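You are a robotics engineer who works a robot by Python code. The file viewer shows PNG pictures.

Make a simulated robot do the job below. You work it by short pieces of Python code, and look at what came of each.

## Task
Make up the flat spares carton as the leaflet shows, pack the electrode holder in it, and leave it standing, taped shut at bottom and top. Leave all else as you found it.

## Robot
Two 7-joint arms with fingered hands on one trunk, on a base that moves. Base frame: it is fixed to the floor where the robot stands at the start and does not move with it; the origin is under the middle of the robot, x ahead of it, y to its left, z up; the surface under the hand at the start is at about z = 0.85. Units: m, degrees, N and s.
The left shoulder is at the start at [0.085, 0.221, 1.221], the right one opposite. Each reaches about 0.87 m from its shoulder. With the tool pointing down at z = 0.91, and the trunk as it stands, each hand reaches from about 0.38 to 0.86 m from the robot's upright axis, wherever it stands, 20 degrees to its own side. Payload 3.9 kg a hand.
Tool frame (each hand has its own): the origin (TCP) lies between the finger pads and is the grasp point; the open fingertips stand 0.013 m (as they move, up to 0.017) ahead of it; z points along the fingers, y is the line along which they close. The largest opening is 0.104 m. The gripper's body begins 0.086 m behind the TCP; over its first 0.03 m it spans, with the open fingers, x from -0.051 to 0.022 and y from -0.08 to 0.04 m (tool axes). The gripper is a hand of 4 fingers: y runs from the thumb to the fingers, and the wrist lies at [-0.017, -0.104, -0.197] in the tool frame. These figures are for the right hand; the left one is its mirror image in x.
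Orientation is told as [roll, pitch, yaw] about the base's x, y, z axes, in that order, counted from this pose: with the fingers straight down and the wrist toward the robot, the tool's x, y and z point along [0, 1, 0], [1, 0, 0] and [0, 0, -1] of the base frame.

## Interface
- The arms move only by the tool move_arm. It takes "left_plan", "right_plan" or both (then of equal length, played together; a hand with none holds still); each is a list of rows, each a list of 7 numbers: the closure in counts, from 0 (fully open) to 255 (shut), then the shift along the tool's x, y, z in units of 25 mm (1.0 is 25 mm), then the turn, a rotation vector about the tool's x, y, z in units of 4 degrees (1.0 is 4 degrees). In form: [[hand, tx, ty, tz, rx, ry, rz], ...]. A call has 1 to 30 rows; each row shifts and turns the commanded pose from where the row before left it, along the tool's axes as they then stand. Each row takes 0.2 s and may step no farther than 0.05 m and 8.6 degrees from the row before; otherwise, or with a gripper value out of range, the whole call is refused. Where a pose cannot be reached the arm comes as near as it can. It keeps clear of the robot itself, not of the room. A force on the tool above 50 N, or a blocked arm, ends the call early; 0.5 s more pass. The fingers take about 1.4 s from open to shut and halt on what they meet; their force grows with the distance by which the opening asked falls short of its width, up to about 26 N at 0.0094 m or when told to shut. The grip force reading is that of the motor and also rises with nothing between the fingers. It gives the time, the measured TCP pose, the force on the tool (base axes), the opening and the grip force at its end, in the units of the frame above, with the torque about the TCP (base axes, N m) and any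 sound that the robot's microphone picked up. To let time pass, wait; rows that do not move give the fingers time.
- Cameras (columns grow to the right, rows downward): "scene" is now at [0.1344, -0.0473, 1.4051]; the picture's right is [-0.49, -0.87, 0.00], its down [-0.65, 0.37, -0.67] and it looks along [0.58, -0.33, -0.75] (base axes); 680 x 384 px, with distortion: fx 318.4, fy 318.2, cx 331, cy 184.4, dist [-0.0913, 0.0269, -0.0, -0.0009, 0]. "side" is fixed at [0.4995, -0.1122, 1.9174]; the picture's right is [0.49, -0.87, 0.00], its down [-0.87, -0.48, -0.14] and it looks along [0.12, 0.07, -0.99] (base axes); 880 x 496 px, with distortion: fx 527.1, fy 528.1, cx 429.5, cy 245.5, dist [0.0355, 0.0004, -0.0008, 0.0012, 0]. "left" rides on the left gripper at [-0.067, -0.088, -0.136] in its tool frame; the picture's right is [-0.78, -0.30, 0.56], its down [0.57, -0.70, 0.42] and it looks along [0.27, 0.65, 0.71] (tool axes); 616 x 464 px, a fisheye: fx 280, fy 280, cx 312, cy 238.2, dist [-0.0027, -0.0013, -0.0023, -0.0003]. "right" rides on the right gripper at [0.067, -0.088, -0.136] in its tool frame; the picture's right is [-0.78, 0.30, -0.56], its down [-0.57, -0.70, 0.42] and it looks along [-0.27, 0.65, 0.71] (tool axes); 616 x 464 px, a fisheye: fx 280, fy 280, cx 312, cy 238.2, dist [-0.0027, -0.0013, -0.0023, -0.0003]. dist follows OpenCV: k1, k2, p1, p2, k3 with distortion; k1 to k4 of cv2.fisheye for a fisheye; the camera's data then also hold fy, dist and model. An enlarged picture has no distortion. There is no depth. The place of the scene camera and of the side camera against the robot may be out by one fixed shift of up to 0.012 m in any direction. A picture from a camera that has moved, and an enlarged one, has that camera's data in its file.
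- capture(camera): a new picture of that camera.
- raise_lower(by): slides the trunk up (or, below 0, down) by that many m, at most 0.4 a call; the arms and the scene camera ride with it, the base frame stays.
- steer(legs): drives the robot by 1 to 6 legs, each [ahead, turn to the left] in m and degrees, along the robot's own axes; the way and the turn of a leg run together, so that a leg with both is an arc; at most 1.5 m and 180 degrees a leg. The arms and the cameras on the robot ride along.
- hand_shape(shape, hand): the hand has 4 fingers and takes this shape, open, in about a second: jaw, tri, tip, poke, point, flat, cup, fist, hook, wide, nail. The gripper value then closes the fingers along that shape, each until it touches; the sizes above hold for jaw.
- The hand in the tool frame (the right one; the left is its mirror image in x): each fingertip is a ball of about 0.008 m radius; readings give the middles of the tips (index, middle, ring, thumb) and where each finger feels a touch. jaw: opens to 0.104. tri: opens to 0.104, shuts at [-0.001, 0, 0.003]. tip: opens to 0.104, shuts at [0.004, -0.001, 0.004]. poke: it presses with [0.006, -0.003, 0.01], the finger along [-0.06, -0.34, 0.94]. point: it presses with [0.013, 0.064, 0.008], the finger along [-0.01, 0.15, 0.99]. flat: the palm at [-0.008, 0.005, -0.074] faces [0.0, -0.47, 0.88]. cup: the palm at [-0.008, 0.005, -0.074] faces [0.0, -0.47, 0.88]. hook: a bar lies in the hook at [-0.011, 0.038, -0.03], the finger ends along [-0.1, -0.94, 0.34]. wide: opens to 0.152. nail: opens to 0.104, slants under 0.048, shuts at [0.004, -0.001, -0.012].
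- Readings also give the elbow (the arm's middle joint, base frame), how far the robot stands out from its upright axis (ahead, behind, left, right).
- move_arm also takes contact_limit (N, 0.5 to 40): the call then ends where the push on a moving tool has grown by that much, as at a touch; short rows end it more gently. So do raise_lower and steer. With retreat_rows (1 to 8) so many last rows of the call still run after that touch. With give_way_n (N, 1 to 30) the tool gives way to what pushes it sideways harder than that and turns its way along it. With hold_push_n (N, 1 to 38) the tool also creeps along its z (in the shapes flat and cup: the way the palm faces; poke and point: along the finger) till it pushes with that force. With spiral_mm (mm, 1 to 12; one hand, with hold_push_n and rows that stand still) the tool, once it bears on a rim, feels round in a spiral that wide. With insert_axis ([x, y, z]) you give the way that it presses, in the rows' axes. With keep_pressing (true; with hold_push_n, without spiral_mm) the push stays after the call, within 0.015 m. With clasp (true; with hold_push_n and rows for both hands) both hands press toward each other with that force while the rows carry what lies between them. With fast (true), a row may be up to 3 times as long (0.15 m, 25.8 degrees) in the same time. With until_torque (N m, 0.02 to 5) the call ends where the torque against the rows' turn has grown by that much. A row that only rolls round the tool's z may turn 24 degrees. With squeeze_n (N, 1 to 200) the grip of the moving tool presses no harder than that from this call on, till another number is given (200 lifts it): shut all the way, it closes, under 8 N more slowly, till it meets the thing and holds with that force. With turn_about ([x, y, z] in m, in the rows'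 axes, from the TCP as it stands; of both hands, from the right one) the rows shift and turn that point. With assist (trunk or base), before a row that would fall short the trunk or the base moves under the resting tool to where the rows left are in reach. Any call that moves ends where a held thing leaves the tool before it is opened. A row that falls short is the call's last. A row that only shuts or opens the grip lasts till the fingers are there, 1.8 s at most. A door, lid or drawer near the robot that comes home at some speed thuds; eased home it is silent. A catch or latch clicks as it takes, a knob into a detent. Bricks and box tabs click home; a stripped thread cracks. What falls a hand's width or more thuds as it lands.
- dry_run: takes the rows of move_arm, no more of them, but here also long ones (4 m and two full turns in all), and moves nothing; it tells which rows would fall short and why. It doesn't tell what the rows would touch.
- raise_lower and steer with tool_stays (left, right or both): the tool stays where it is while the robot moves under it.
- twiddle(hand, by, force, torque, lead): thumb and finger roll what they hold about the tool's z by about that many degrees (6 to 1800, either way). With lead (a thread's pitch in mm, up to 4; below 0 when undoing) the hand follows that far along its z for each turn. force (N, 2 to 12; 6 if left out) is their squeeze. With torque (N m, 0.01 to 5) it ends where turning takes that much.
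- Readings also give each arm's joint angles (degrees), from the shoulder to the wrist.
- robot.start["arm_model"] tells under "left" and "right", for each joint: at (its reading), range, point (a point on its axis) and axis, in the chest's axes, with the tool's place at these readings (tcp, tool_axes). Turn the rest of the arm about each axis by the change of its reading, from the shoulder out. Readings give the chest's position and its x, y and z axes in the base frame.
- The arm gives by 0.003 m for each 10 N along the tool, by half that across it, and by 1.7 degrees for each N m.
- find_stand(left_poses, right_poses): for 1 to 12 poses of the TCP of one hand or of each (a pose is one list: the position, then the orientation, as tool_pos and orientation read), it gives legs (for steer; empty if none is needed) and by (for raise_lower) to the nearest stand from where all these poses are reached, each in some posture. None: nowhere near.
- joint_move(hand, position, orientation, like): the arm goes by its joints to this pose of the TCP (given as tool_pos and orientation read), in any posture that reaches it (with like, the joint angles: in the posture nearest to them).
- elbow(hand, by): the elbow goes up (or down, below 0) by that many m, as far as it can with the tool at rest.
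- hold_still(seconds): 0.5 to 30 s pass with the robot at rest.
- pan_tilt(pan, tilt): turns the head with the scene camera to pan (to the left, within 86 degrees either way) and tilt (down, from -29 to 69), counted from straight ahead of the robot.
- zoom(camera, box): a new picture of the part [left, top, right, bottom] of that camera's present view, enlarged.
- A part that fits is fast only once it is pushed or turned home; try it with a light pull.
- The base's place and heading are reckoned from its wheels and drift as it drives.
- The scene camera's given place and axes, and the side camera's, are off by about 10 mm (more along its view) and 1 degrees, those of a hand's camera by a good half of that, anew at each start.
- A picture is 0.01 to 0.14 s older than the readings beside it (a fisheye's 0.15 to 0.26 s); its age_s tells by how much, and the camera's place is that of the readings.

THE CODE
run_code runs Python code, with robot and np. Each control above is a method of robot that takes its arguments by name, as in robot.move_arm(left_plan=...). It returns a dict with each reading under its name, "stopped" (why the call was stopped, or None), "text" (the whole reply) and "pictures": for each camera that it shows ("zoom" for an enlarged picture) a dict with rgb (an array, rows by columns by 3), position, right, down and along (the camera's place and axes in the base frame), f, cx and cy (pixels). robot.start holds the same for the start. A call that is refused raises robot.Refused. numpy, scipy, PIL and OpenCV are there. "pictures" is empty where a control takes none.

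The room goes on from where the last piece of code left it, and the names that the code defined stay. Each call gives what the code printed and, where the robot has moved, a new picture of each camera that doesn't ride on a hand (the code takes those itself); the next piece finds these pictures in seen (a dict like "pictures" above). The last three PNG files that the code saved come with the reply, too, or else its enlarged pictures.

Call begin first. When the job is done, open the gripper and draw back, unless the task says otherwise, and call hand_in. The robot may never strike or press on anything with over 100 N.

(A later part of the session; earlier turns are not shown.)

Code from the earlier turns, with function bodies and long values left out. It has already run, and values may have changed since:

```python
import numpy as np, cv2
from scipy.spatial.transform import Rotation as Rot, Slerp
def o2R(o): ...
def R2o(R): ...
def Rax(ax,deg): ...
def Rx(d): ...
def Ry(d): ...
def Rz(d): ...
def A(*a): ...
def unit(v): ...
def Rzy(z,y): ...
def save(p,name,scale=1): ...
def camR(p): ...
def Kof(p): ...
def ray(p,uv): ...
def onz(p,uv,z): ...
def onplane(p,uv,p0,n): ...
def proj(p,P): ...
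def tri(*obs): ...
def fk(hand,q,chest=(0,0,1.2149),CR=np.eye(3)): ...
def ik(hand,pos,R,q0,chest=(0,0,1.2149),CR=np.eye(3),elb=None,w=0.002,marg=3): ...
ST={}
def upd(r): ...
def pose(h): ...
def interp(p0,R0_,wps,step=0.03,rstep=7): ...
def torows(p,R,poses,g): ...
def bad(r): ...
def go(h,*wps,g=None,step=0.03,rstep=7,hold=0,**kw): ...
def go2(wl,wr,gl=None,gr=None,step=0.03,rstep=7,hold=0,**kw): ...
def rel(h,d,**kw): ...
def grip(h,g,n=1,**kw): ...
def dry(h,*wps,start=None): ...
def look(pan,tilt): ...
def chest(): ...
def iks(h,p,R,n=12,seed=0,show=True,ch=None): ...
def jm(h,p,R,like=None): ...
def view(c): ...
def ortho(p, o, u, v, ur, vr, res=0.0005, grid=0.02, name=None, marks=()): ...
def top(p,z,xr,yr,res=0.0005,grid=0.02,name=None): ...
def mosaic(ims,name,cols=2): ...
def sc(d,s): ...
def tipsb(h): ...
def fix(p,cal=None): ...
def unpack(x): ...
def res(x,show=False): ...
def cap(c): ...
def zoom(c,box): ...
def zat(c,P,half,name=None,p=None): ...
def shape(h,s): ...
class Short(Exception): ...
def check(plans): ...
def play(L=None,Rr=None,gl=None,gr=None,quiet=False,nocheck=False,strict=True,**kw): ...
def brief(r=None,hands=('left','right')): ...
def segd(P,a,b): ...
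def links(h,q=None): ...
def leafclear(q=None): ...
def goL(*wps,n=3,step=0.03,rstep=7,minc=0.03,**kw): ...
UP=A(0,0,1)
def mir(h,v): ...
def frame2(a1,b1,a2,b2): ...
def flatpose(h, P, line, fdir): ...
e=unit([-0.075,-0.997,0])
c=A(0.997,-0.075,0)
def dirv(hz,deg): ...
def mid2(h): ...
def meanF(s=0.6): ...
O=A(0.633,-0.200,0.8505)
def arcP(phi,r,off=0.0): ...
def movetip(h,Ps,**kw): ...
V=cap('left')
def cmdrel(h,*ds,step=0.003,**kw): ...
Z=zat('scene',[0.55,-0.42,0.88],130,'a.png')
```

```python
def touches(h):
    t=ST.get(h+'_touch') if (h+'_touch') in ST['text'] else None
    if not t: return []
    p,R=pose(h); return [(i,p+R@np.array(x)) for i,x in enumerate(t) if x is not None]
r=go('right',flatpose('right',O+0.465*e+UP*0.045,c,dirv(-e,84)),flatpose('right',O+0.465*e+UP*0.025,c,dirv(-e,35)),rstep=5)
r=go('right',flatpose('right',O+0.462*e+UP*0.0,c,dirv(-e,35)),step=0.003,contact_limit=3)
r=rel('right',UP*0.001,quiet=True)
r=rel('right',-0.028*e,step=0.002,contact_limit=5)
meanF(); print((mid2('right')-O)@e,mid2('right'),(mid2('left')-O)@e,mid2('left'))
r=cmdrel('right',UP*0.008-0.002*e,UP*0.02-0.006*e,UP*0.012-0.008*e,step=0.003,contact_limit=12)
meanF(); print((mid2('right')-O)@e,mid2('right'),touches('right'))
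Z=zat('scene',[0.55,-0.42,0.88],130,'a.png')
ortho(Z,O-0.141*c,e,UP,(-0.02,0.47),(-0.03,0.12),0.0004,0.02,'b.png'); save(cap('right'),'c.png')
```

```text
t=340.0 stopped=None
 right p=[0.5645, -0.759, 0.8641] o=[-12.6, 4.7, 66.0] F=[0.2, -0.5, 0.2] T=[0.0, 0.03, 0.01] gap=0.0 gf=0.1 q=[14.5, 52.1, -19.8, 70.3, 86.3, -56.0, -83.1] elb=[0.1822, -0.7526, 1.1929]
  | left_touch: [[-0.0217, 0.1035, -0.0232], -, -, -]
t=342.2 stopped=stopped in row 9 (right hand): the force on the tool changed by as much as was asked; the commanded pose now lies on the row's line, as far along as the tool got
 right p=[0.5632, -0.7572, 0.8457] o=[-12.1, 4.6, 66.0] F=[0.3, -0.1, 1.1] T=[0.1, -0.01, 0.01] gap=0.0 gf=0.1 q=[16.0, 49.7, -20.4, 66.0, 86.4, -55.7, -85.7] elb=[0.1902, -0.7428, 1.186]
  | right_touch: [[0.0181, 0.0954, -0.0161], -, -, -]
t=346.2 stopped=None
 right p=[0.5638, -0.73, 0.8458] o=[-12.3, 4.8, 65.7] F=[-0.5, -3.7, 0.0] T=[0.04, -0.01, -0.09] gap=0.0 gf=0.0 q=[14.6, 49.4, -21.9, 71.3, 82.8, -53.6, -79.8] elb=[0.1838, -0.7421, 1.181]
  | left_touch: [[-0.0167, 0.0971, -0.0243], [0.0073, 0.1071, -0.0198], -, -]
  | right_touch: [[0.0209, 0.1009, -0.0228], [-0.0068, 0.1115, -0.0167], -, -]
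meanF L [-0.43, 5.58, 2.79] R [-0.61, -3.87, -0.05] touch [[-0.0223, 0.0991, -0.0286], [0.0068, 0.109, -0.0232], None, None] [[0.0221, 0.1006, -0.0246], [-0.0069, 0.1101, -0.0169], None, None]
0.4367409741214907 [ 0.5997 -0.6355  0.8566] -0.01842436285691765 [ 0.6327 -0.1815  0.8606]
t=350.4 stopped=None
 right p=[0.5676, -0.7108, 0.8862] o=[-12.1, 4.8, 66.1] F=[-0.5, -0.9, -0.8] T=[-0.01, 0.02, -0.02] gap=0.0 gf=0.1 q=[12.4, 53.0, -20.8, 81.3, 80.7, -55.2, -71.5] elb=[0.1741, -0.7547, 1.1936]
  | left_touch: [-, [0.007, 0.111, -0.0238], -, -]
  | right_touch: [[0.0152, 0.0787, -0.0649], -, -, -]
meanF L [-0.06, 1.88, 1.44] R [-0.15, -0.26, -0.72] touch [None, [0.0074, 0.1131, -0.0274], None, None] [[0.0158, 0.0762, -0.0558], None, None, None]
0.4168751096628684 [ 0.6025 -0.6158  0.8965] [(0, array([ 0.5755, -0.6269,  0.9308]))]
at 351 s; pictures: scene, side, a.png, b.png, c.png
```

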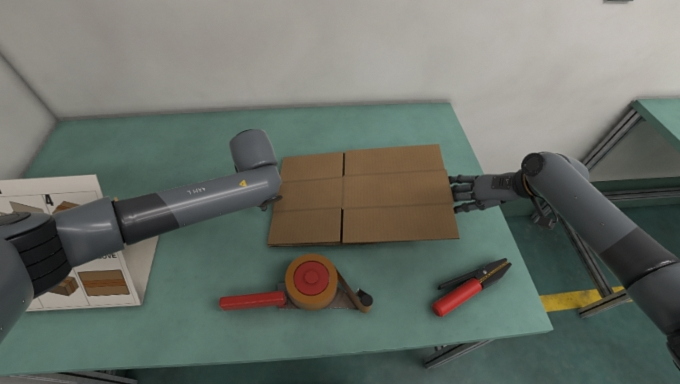

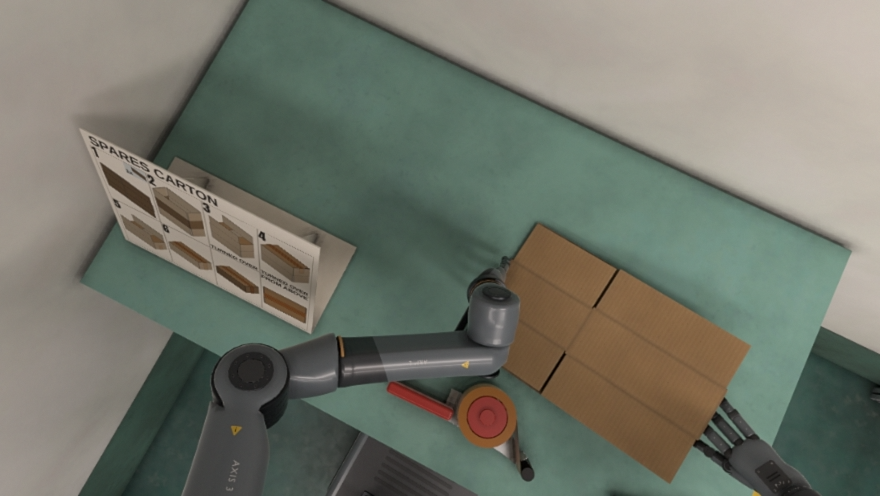

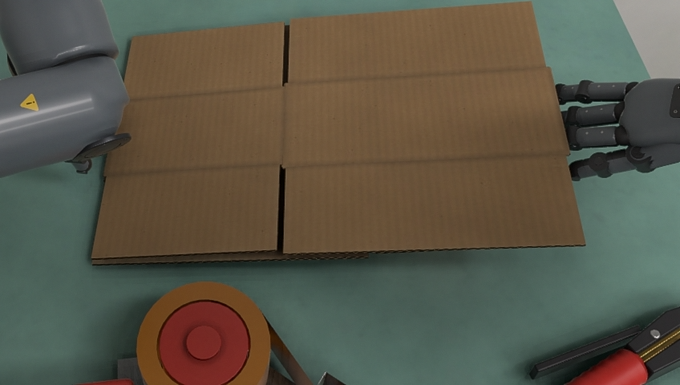

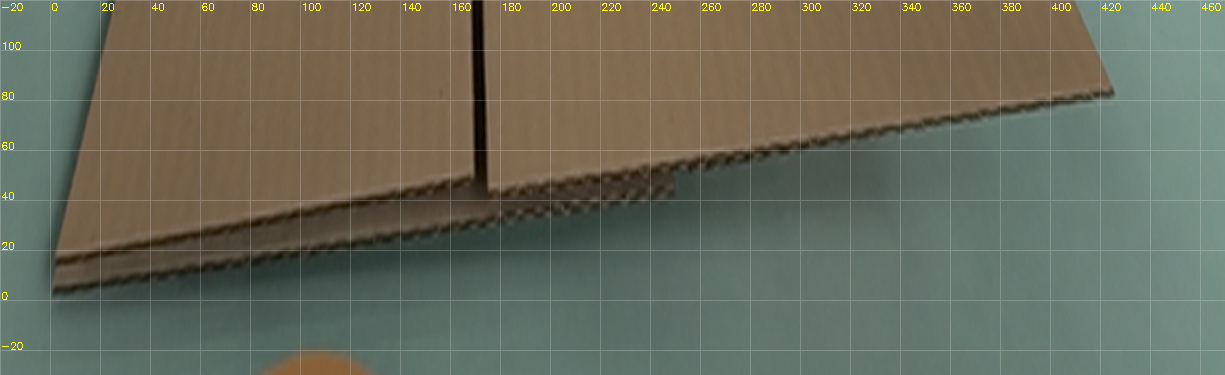

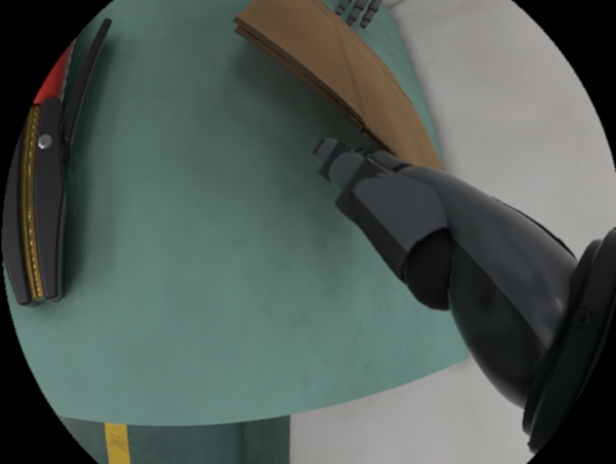

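```python
def about(h,P,R2,d=(0,0,0)):
    p,R=pose(h); loc=R.T@(np.array(P)-p); return (np.array(P)+np.array(d,float)-R2@loc,R2)
Rf=frame2(A(-1,0,0),A(0,0.88,0.47),c,dirv(-e,88))
Rst=pose('right')[1]; rv=Rot.from_matrix(Rf@Rst.T).as_rotvec()
CP=touches('right')[0][1]; F=1
for i in range(1,8):
    R2=Rot.from_rotvec(rv*i/7).as_matrix()@Rst
    d=-e*(0.003 if F<2.5 else 0.001 if F<5 else 0)
    r=go('right',about('right',CP,R2,d),rstep=3,quiet=True,contact_limit=15); r=meanF(0.5)
    F=-r['right_mean force'][1]; T=touches('right'); print(i,T)
    if T: CP=T[0][1] if len(T)==1 else np.mean([t[1] for t in T],axis=0)
    else: CP=CP+d
Z=zat('scene',[0.55,-0.42,0.88],130,'a.png')
ortho(Z,O-0.141*c,e,UP,(-0.02,0.47),(-0.03,0.16),0.0004,0.02,'b.png'); save(cap('right'),'c.png')
```

```text
meanF L [-0.14, 1.03, 0.61] R [-0.3, -1.39, -0.59] touch [[-0.0175, 0.0974, -0.0249], [0.0067, 0.1064, -0.0203], None, None] [[0.0162, 0.0833, -0.05], None, None, None]
1 [(0, array([ 0.5787, -0.6212,  0.9243]))]
meanF L [0.0, 4.82, 2.71] R [-0.42, -2.54, -0.21] touch [[-0.0216, 0.1008, -0.0306], [0.0072, 0.1121, -0.0259], None, None] [[0.0163, 0.0768, -0.0547], None, None, None]
2 [(0, array([ 0.5756, -0.6234,  0.9312]))]
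meanF L [0.48, 3.15, 1.9] R [-0.88, -3.78, 0.09] touch [None, [0.0077, 0.1117, -0.0239], None, None] [[0.0157, 0.0743, -0.0567], None, None, None]
3 [(0, array([ 0.5756, -0.6229,  0.9349]))]
meanF L [0.94, 3.19, 1.87] R [-1.06, -4.02, -0.42] touch [None, [0.007, 0.1115, -0.0244], None, None] [[0.0159, 0.0743, -0.0563], None, None, None]
4 [(0, array([ 0.5753, -0.6227,  0.9338]))]
meanF L [0.86, 4.71, 1.28] R [-0.47, -4.45, 0.44] touch [None, [0.0071, 0.11, -0.0246], None, None] [[0.0147, 0.0736, -0.0569], None, None, None]
5 [(0, array([ 0.5766, -0.6215,  0.9341]))]
meanF L [-0.22, 5.13, 2.4] R [-0.7, -6.42, 0.24] touch [None, [0.0072, 0.111, -0.0238], None, None] [[0.0146, 0.0722, -0.0595], None, None, None]
6 [(0, array([ 0.5753, -0.6206,  0.9385]))]
meanF L [0.03, 4.69, 2.9] R [-0.92, -5.28, -0.19] touch [None, [0.0069, 0.1101, -0.0234], None, None] [[0.0154, 0.0731, -0.0602], None, None, None]
7 [(0, array([ 0.5743, -0.6197,  0.9388]))]
at 363 s; pictures: scene, side, a.png, b.png, c.png
```

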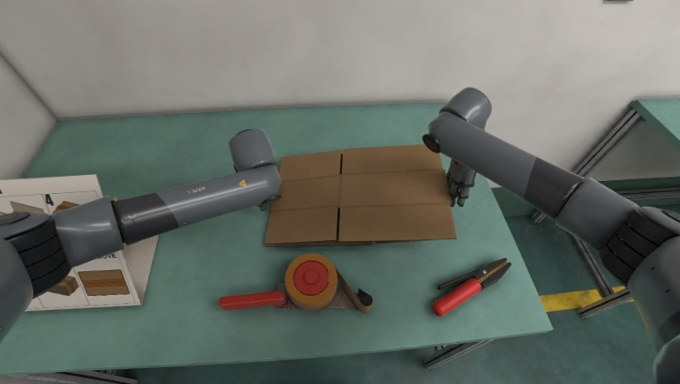

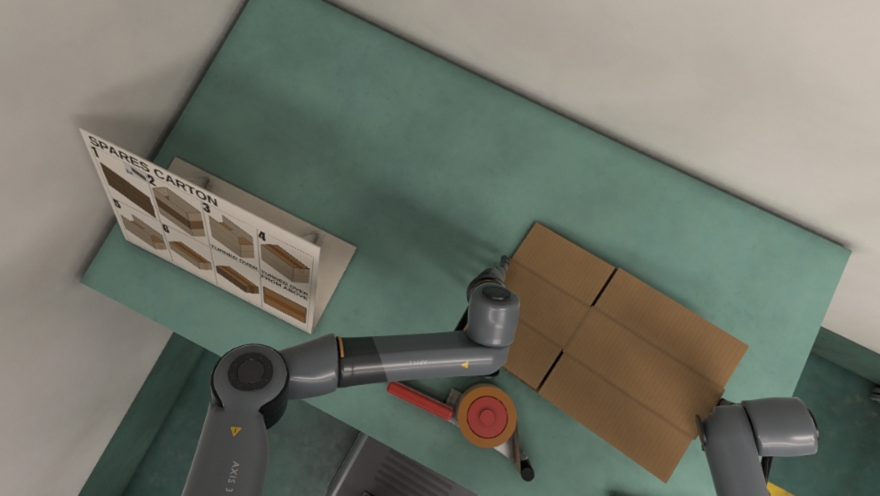

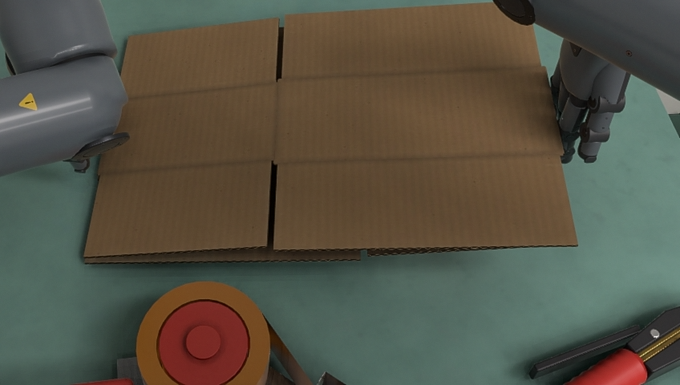

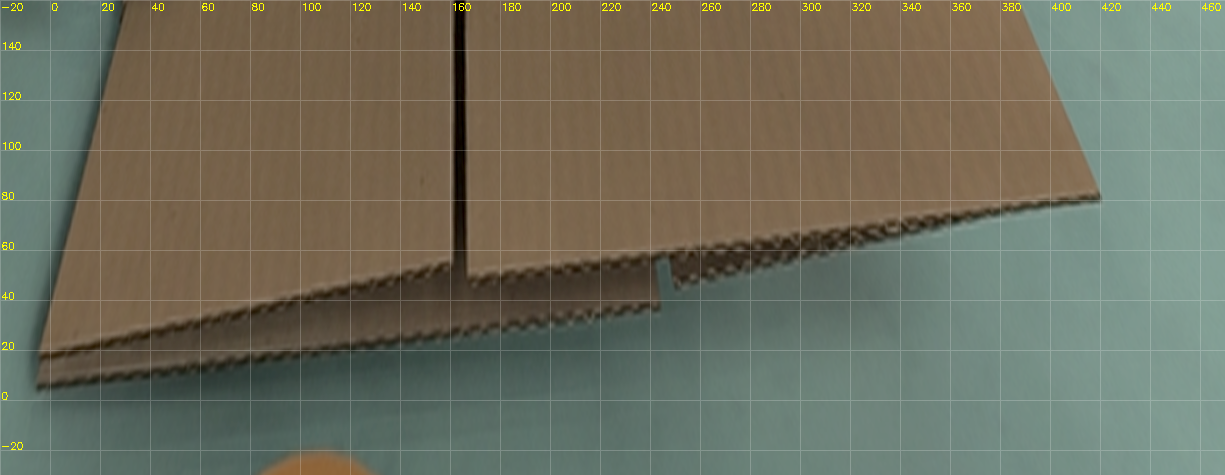

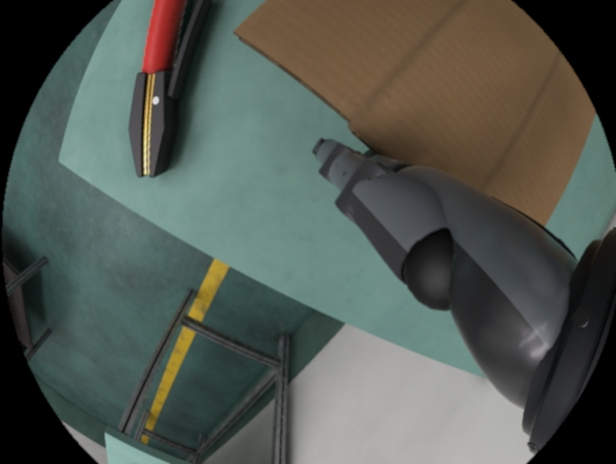

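```python
for i in range(5):
    r=cmdrel('right',-0.004*e,step=0.002,quiet=True,contact_limit=12); r=meanF(0.5); print(touches('right'),mid2('left'))
    if abs(r['right_mean force'][1])>16: break
Z=zat('scene',[0.55,-0.42,0.88],130,'a.png')
ortho(Z,O-0.141*c,e,UP,(-0.04,0.47),(-0.03,0.16),0.0004,0.02,'b.png')
```

```text
meanF L [-0.41, 5.33, 2.87] R [-0.76, -6.5, 0.6] touch [None, [0.0073, 0.1111, -0.0236], None, None] [[0.014, 0.0727, -0.0583], None, None, None]
[(0, array([ 0.5769, -0.6185,  0.9366]))] [ 0.6341 -0.1803  0.8603]
meanF L [0.36, 5.91, 3.51] R [-0.67, -5.66, 0.33] touch [None, [0.0071, 0.1117, -0.0242], None, None] [[0.0158, 0.0745, -0.0589], None, [-0.0356, 0.0702, -0.0633], None]
[(0, array([ 0.5745, -0.6123,  0.9356])), (2, array([ 0.6259, -0.6144,  0.9418]))] [ 0.6342 -0.1801  0.8605]
meanF L [0.06, 6.77, 3.16] R [-0.57, -4.86, 0.76] touch [None, [0.0072, 0.1109, -0.0254], None, None] [None, None, [-0.0363, 0.0694, -0.0616], None]
[(2, array([ 0.6271, -0.6106,  0.9418]))] [ 0.635  -0.1807  0.8591]
meanF L [0.58, 4.89, 1.26] R [0.01, -6.53, 1.6] touch [None, [0.0076, 0.11, -0.025], None, None] [None, [-0.0106, 0.0697, -0.0544], [-0.0351, 0.0668, -0.0592], None]
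[(1, array([ 0.6033, -0.6111,  0.9369])), (2, array([ 0.6279, -0.6104,  0.942 ]))] [ 0.6353 -0.1818  0.8577]
meanF L [0.03, 7.66, 3.87] R [-1.05, -13.66, 6.07] touch [None, [0.0069, 0.1117, -0.0235], None, None] [None, None, [-0.0361, 0.0703, -0.0614], None]
[(2, array([ 0.6288, -0.6113,  0.9437]))] [ 0.6349 -0.1817  0.8595]
at 370 s; pictures: scene, side, a.png, b.png
```

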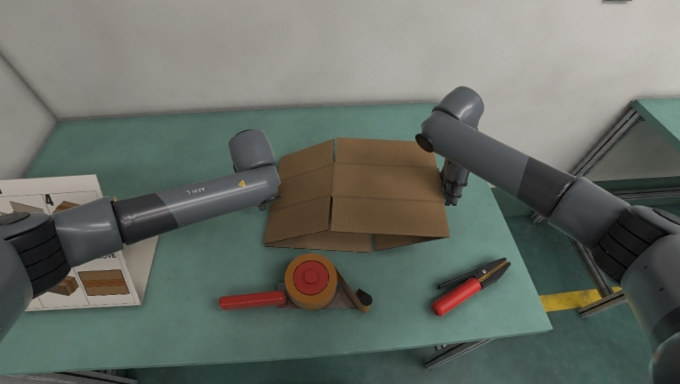

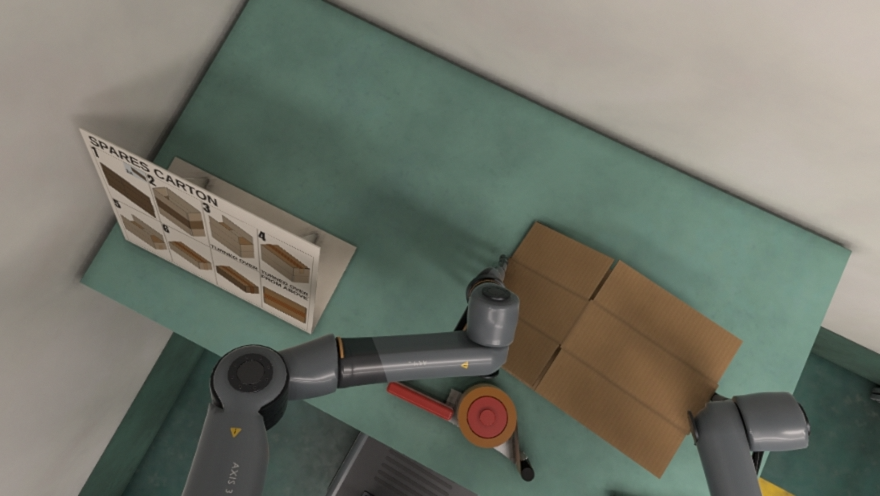

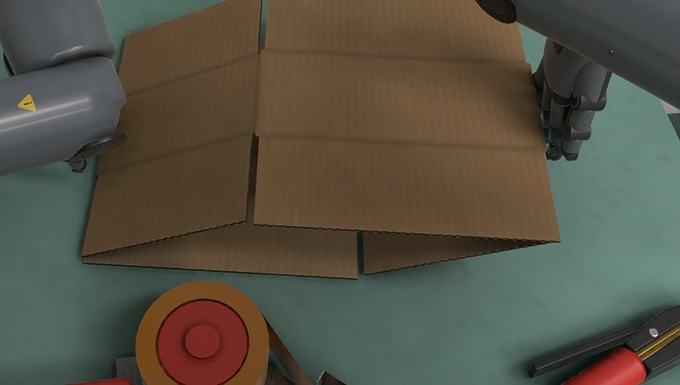

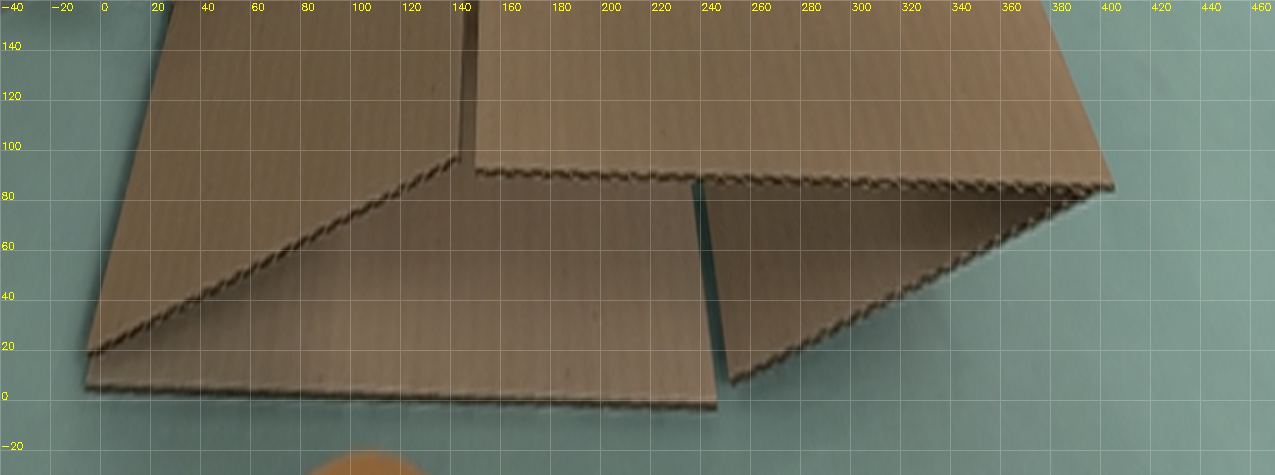

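```python
Lb,Wb=0.26,0.18
def corner(phi,sL):
    a=np.radians(phi); return O+(sL+Lb+Wb*np.cos(a))*e+UP*(Wb*np.sin(a)+0.002)
def psi(phi): a=np.radians(phi); return np.degrees(np.arctan2(Wb*np.sin(a),Lb+Wb*np.cos(a)))
def Ral(al): return frame2(A(-1,0,0),A(0,0.88,0.47),c,dirv(-e,al))
p,R=pose('right'); 
CPl=A(-0.011,0.072,-0.059); CPw=p+R@CPl; print((CPw-O)@e,(CPw-O)@c,CPw[2]-O[2])
sL=-0.012; print(corner(29,sL),CPw)
def rpose(phi,sL,dz=0.006,ds=0.0):
    R=Ral(88+(psi(phi)-11.5)); return (corner(phi,sL)+UP*dz+ds*e-R@CPl,R)
for phi in (36,45,55,65,75):
    r=go('right',rpose(phi,sL),step=0.005,rstep=2,quiet=True,contact_limit=12); r=meanF(0.5); print(phi,touches('right'),mid2('left'))
    if abs(r['right_mean force'][1])>16: break
Z=zat('scene',[0.55,-0.38,0.92],130,'a.png')
ortho(Z,O-0.141*c,e,UP,(-0.04,0.47),(-0.03,0.22),0.0005,0.02,'b.png')
```

```text
0.4111499250666752 0.0015903796465958709 0.09014600402361617
[ 0.6026 -0.6043  0.9398] [ 0.6037 -0.6101  0.9406]
meanF L [1.0, 8.48, 2.66] R [-0.72, -13.0, 7.96] touch [None, [0.0066, 0.1095, -0.0238], None, None] [None, None, [-0.0355, 0.0734, -0.0581], None]
36 [(2, array([ 0.6302, -0.5929,  0.9639]))] [ 0.6336 -0.1795  0.8587]
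meanF L [0.57, 8.04, 1.95] R [2.57, -10.62, 9.1] touch [None, [0.007, 0.1103, -0.0243], None, None] [None, None, [-0.0363, 0.074, -0.0572], None]
45 [(2, array([ 0.6331, -0.5732,  0.9854]))] [ 0.6351 -0.179   0.8581]
meanF L [0.85, 8.21, 2.65] R [3.61, -8.29, 8.73] touch [None, [0.0077, 0.1112, -0.0236], None, None] [None, None, [-0.0369, 0.0732, -0.0574], None]
55 [(2, array([ 0.6303, -0.5528,  1.0033]))] [ 0.6349 -0.1789  0.8579]
meanF L [0.38, 10.42, 3.07] R [1.43, -5.88, 6.87] touch [None, [0.0089, 0.1028, -0.0413], None, None] [None, None, [-0.0366, 0.0732, -0.0584], None]
65 [(2, array([ 0.6332, -0.5226,  1.0184]))] [ 0.6328 -0.177   0.8594]
meanF L [0.78, 7.64, 2.18] R [-0.33, -2.31, 4.94] touch [None, [0.0101, 0.1014, -0.04], None, None] [None, None, [-0.037, 0.0739, -0.06], None]
75 [(2, array([ 0.6352, -0.4935,  1.029 ]))] [ 0.6332 -0.1811  0.8582]
at 382 s; pictures: scene, side, a.png, b.png
```

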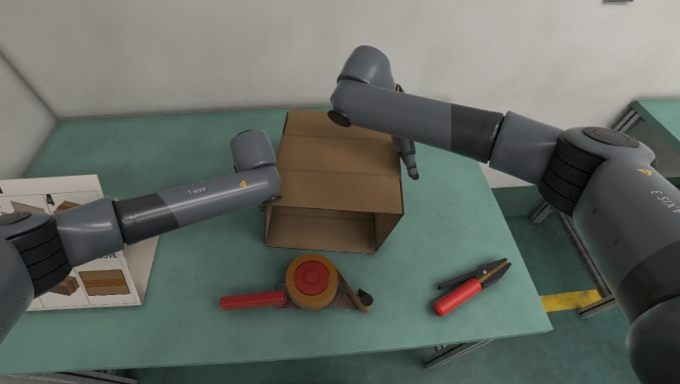

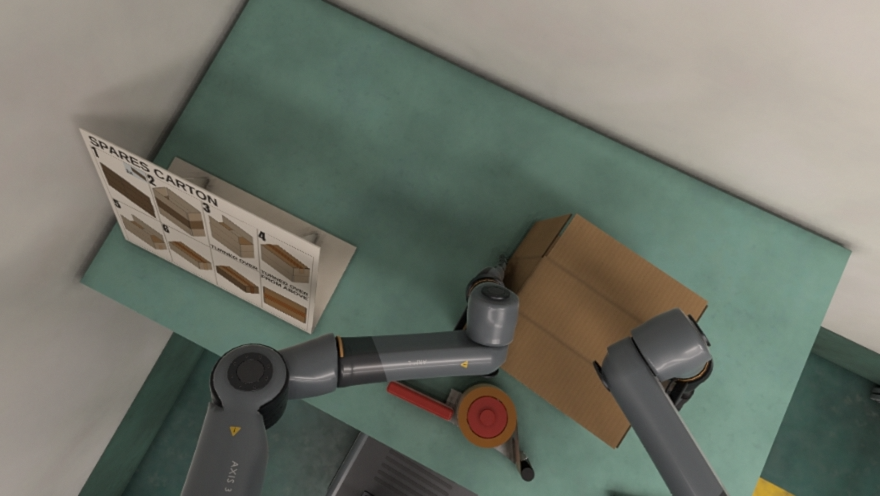

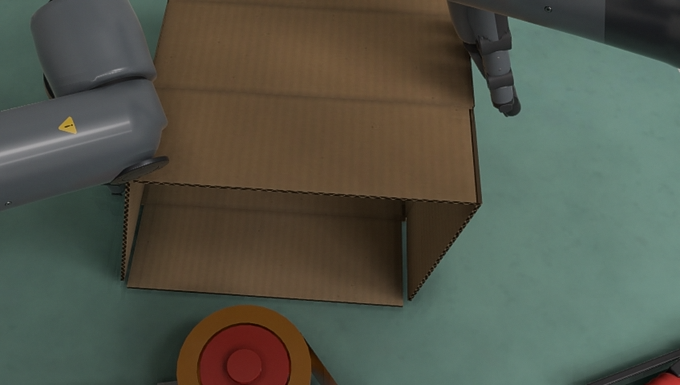

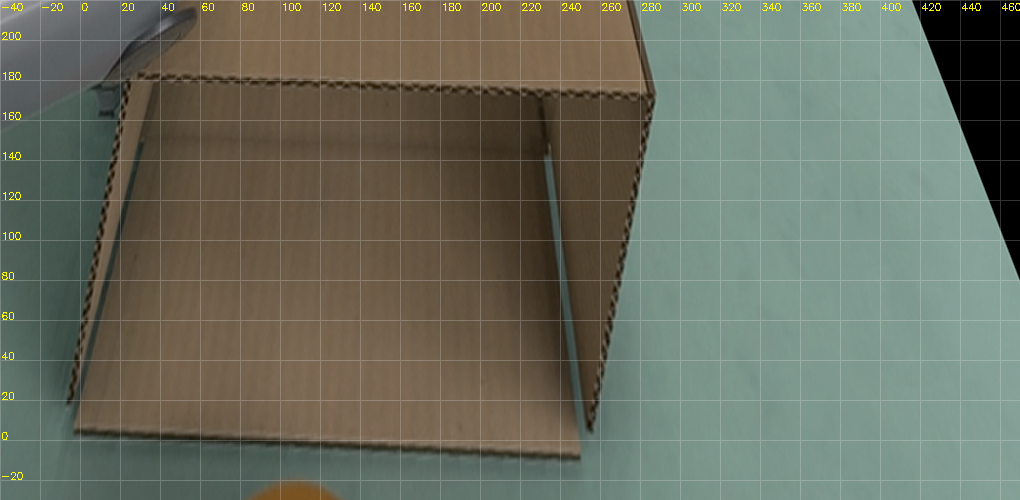

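```python
for phi in (68,60,52,44):
    r=go('right',rpose(phi,sL,dz=0.008,ds=0.004),step=0.005,rstep=2,quiet=True,contact_limit=14); r=meanF(0.5); print(phi,touches('right'),mid2('left'))
    if not touches('right'): break
Z=zat('scene',[0.55,-0.38,0.92],130,'a.png')
ortho(Z,O-0.141*c,e,UP,(-0.04,0.47),(-0.03,0.22),0.0005,0.02,'b.png')
```

```text
meanF L [-0.29, 0.89, 0.31] R [0.04, -0.8, 0.14] touch [None, [0.0072, 0.1133, -0.0263], None, None] [None, None, [-0.037, 0.0724, -0.058], None]
68 [(2, array([ 0.635 , -0.5214,  1.0223]))] [ 0.635  -0.1857  0.8592]
meanF L [-0.16, -0.32, 0.45] R [0.08, -0.51, 0.69] touch None [None, None, [-0.0371, 0.0745, -0.0564], None]
60 [(2, array([ 0.6334, -0.5446,  1.0144]))] [ 0.6347 -0.1846  0.8589]
meanF L [0.01, 0.11, 0.06] R [-0.97, -2.54, 3.34] touch None [None, None, [-0.0368, 0.0743, -0.0591], None]
52 [(2, array([ 0.6317, -0.5641,  1.0018]))] [ 0.6343 -0.1848  0.8587]
meanF L [0.0, -0.16, -0.1] R [0.15, -1.62, 1.08] touch [None, [0.0073, 0.1079, -0.0204], None, None] [None, [-0.0115, 0.0716, -0.0679], None, None]
44 [(1, array([ 0.6034, -0.5714,  0.988 ]))] [ 0.6349 -0.1842  0.8579]
at 392 s; pictures: scene, side, a.png, b.png
```

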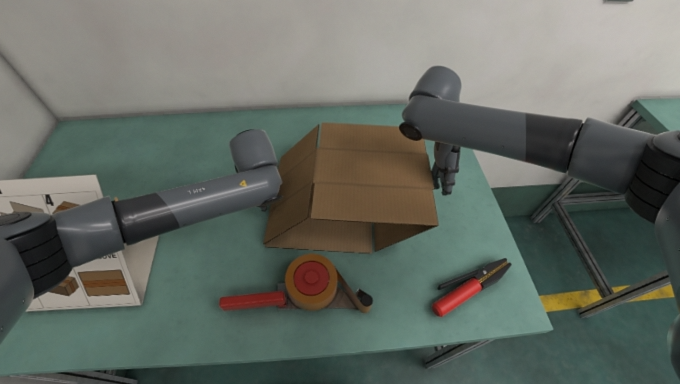

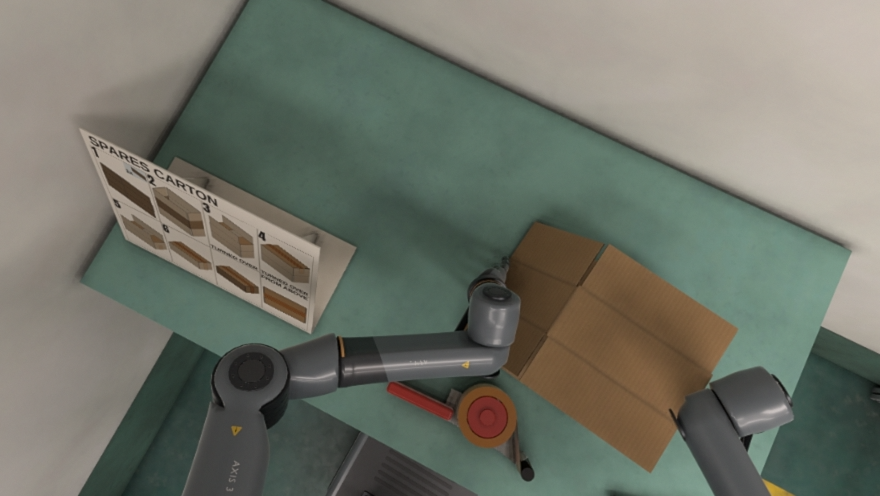

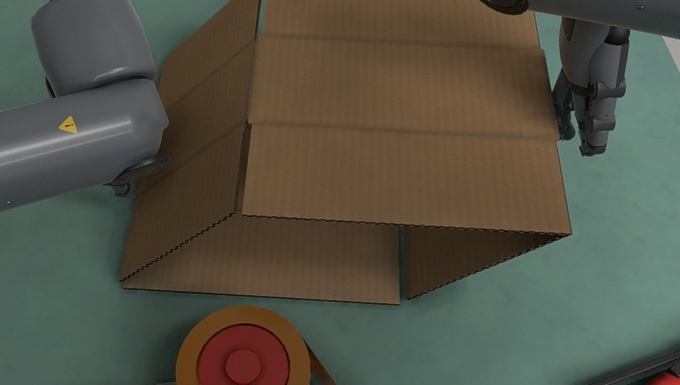

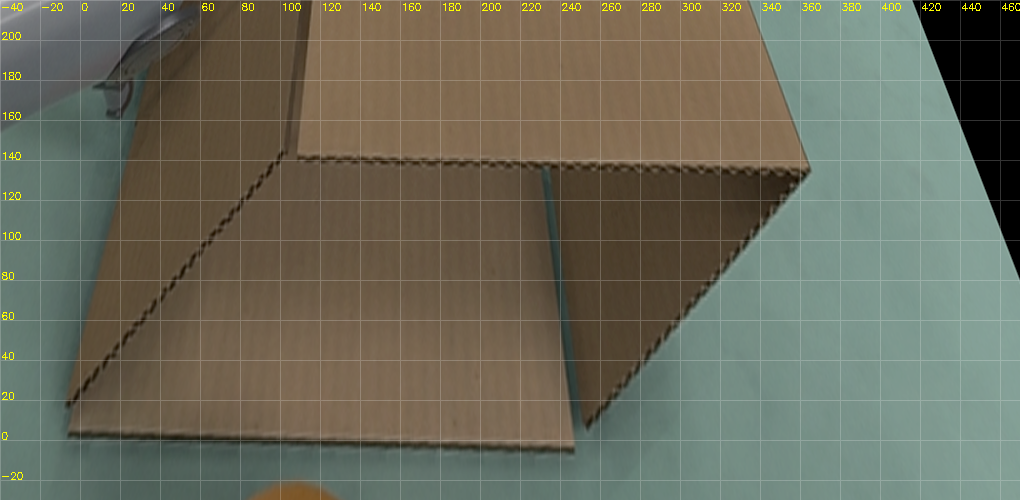

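```python
mL=mid2('left'); sm=(mL-O)@e; print(sm)
wl=[flatpose('left',O+(sm+0.065*t)*e+UP*0.0085,c,dirv(e,80-32*t)) for t in (0.33,0.66,1)]
p,R=pose('right'); wr=[(p+0.066*t*e,R) for t in (0.33,0.66,1)]
q=ik('left',*wl[-1],ST['left_joint angles'],*chest())[0]; print(leafclear(q))
for a,b in zip(wl,wr):
    r=go2([a],[b],step=0.005,rstep=2.5,quiet=True,contact_limit=12); r=meanF(0.5); print(leafclear(),mid2('left'),touches('right'))
    if min(leafclear())<0.03: break
Z=zat('scene',[0.55,-0.42,0.92],130,'a.png')
ortho(Z,O-0.141*c,e,UP,(-0.04,0.47),(-0.03,0.22),0.0005,0.02,'b.png')
```

```text
-0.015915648236669667
[np.float64(0.17), np.float64(0.07), np.float64(0.141), np.float64(0.183)]
meanF L [0.3, 2.47, 0.67] R [0.06, -1.15, 0.63] touch [[-0.0217, 0.1024, -0.0295], [0.0076, 0.1129, -0.0229], None, None] [None, None, [-0.0369, 0.0746, -0.0581], None]
[np.float64(0.16), np.float64(0.095), np.float64(0.182), np.float64(0.193)] [ 0.632  -0.2071  0.8619] [(2, array([ 0.6286, -0.6017,  0.9815]))]
meanF L [0.35, 1.09, -0.43] R [-0.01, -0.77, 0.4] touch [None, [0.007, 0.1123, -0.0232], None, None] [None, None, [-0.0372, 0.0735, -0.0575], None]
[np.float64(0.164), np.float64(0.083), np.float64(0.162), np.float64(0.187)] [ 0.63   -0.2275  0.857 ] [(2, array([ 0.625 , -0.6261,  0.9804]))]
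meanF L [0.01, 1.07, 0.23] R [-0.28, -0.83, 0.59] touch [None, [0.007, 0.1131, -0.0209], None, None] [None, None, [-0.0373, 0.0753, -0.0571], None]
[np.float64(0.169), np.float64(0.069), np.float64(0.142), np.float64(0.183)] [ 0.6294 -0.251   0.8589] [(2, array([ 0.6233, -0.6476,  0.9809]))]
at 398 s; pictures: scene, side, a.png, b.png
```

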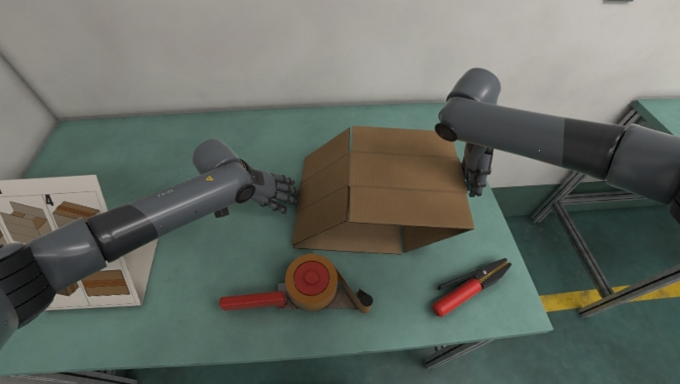

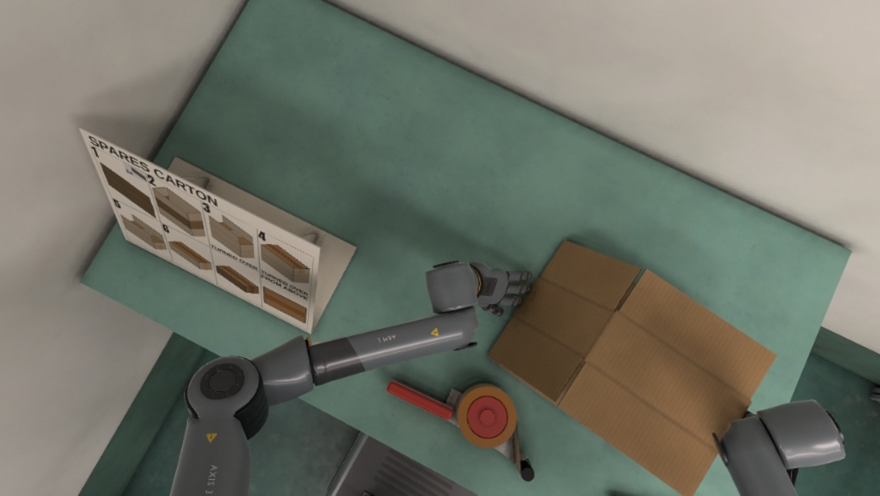

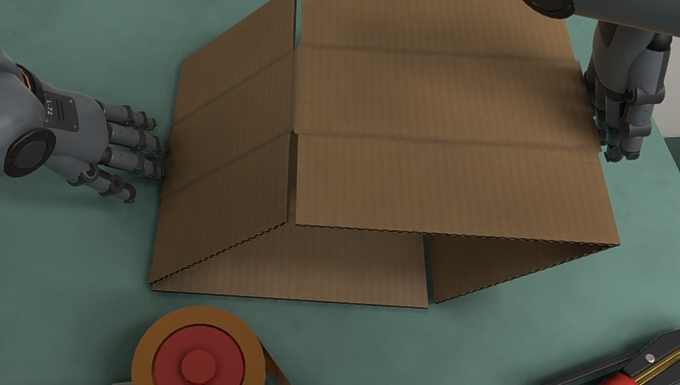

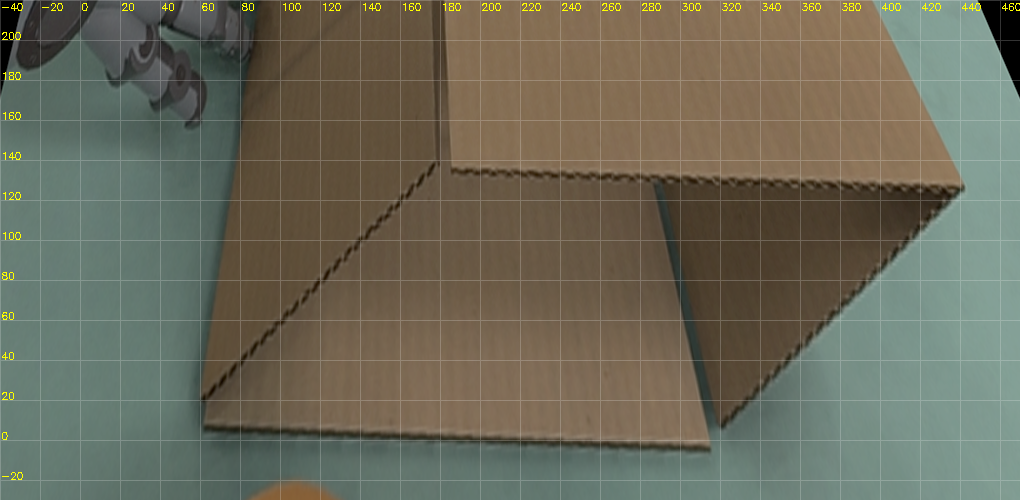

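```python
sL=0.058
def rpose(phi,sL,dz=0.005,ds=0.0):
    R=Ral(min(114,88+(psi(phi)-11.5))); return (corner(phi,sL)+UP*dz+ds*e-R@CPl,R)
dry('right',*[rpose(ph,sL) for ph in (60,75,90,105,120,128)])
for phi in (54,65,76,87,98,108,118):
    r=go('right',rpose(phi,sL,ds=0.003),step=0.006,rstep=2,quiet=True,contact_limit=14); r=meanF(0.5); print(phi,touches('right'),mid2('left'))
    if np.linalg.norm(r['right_mean force'])>20 or not touches('right'): break
Z=zat('scene',[0.55,-0.36,0.92],130,'a.png')
ortho(Z,O-0.141*c,e,UP,(-0.08,0.43),(-0.03,0.22),0.0005,0.02,'b.png')
```

```text
6 rows: every row is in reach
right fingertips at the last pose, as now bent (base frame): [[0.587, -0.441, 0.977], [0.614, -0.447, 0.966], [0.643, -0.441, 0.972], [0.563, -0.415, 1.015]]
meanF L [-0.11, 1.29, -1.15] R [0.15, -0.86, 0.48] touch [None, [0.0067, 0.1141, -0.0207], None, None] [None, None, [-0.0357, 0.0718, -0.0597], None]
54 [(2, array([ 0.6249, -0.6261,  1.0047]))] [ 0.6296 -0.2515  0.8594]
meanF L [0.05, 0.02, 0.2] R [0.06, -1.9, 2.07] touch None [None, None, [-0.0365, 0.072, -0.0612], None]
65 [(2, array([ 0.6293, -0.5981,  1.0205]))] [ 0.6301 -0.2482  0.8582]
meanF L [0.08, 1.79, -0.23] R [0.33, -1.08, 0.29] touch [[-0.0224, 0.1028, -0.025], [0.0068, 0.1134, -0.018], None, None] [None, None, [-0.0377, 0.076, -0.056], None]
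76 [(2, array([ 0.6329, -0.5662,  1.0282]))] [ 0.6302 -0.2499  0.8596]
meanF L [-0.16, 1.1, -0.22] R [-0.17, -1.1, 0.14] touch [None, [0.0068, 0.1126, -0.0176], None, None] [None, [-0.0115, 0.0762, -0.0649], None, None]
87 [(1, array([ 0.6084, -0.5243,  1.0335]))] [ 0.63   -0.248   0.8584]
meanF L [0.01, 1.19, -0.38] R [0.07, -0.97, 0.24] touch [None, [0.0069, 0.1109, -0.0261], None, None] [None, [-0.0107, 0.0765, -0.0565], None, None]
98 [(1, array([ 0.6086, -0.4961,  1.029 ]))] [ 0.631  -0.2503  0.8584]
meanF L [-0.2, 0.1, 0.59] R [-0.34, -0.69, 0.49] touch [[-0.018, 0.0935, -0.0137], [0.007, 0.1097, -0.0243], None, None] [None, None, [-0.0368, 0.0789, -0.0551], None]
108 [(2, array([ 0.6392, -0.4703,  1.0242]))] [ 0.6307 -0.248   0.8572]
meanF L [0.09, 1.16, -0.69] R [-0.09, -0.7, 0.77] touch [None, [0.0109, 0.0785, -0.0592], None, None] [None, [-0.0114, 0.0769, -0.0493], None, None]
118 [(1, array([ 0.6157, -0.4442,  1.0098]))] [ 0.6307 -0.2515  0.8596]
at 416 s; pictures: scene, side, a.png, b.png
```

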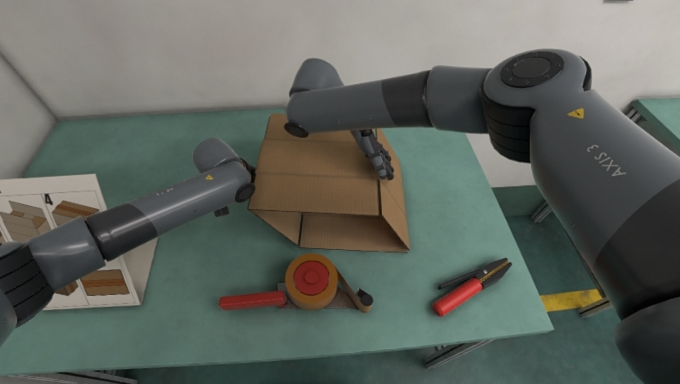

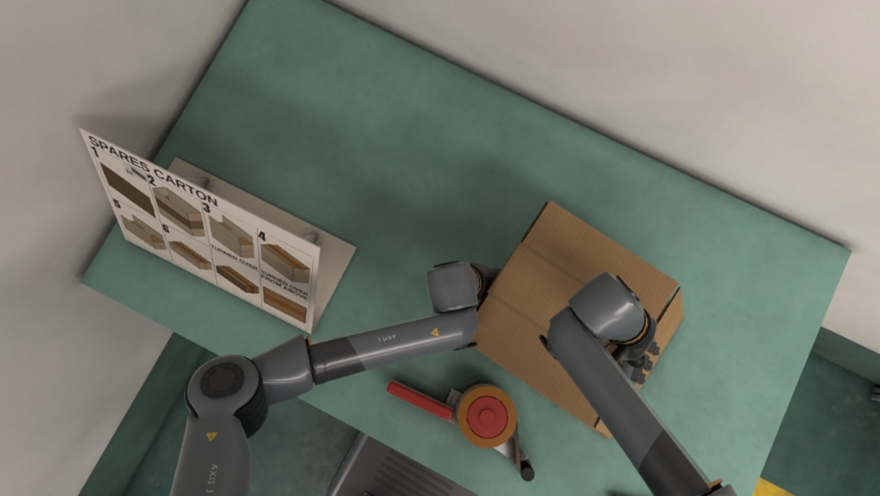

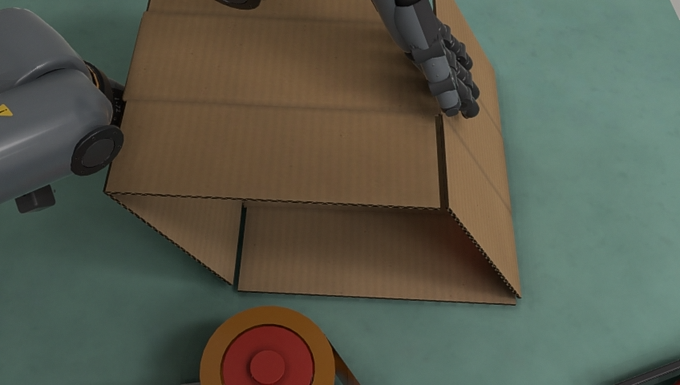

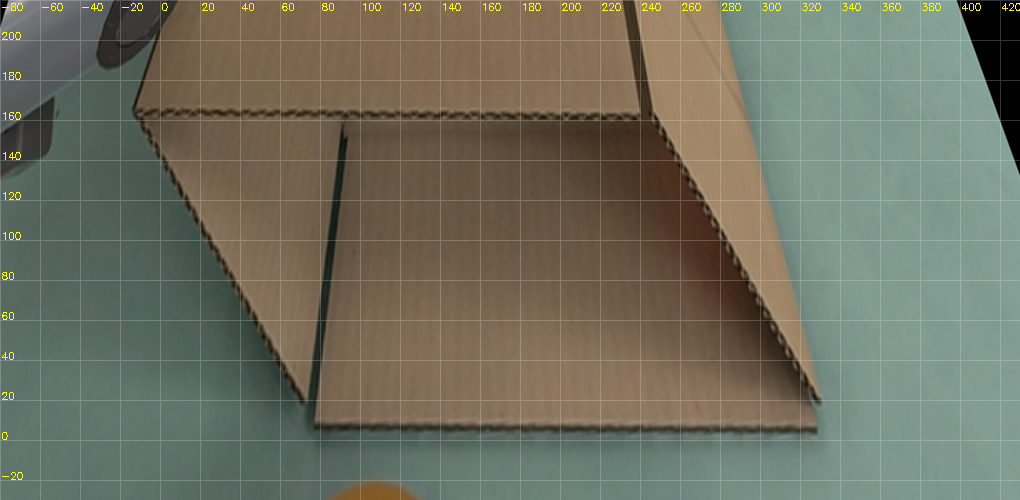

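```python
sL=0.072
for phi in (108,95,82,70):
    r=go('right',rpose(phi,sL,dz=0.01,ds=0.006),step=0.008,rstep=2,quiet=True,contact_limit=14); r=meanF(0.5); print(phi,touches('right'))
    if not touches('right'): break
r=cmdrel('right',0.03*e+0.02*UP,step=0.008,quiet=True); meanF(2)
Z=zat('scene',[0.55,-0.39,0.92],130,'a.png')
ortho(Z,O-0.141*c,e,UP,(-0.04,0.47),(-0.03,0.22),0.0005,0.02,'b.png')
```

```text
meanF L [0.27, -0.24, -0.39] R [0.35, -1.0, -0.4] touch None None
108 []
meanF L [-0.08, 0.04, 0.11] R [0.1, -0.21, 0.01] touch None None
at 423 s; pictures: scene, side, a.png, b.png
```

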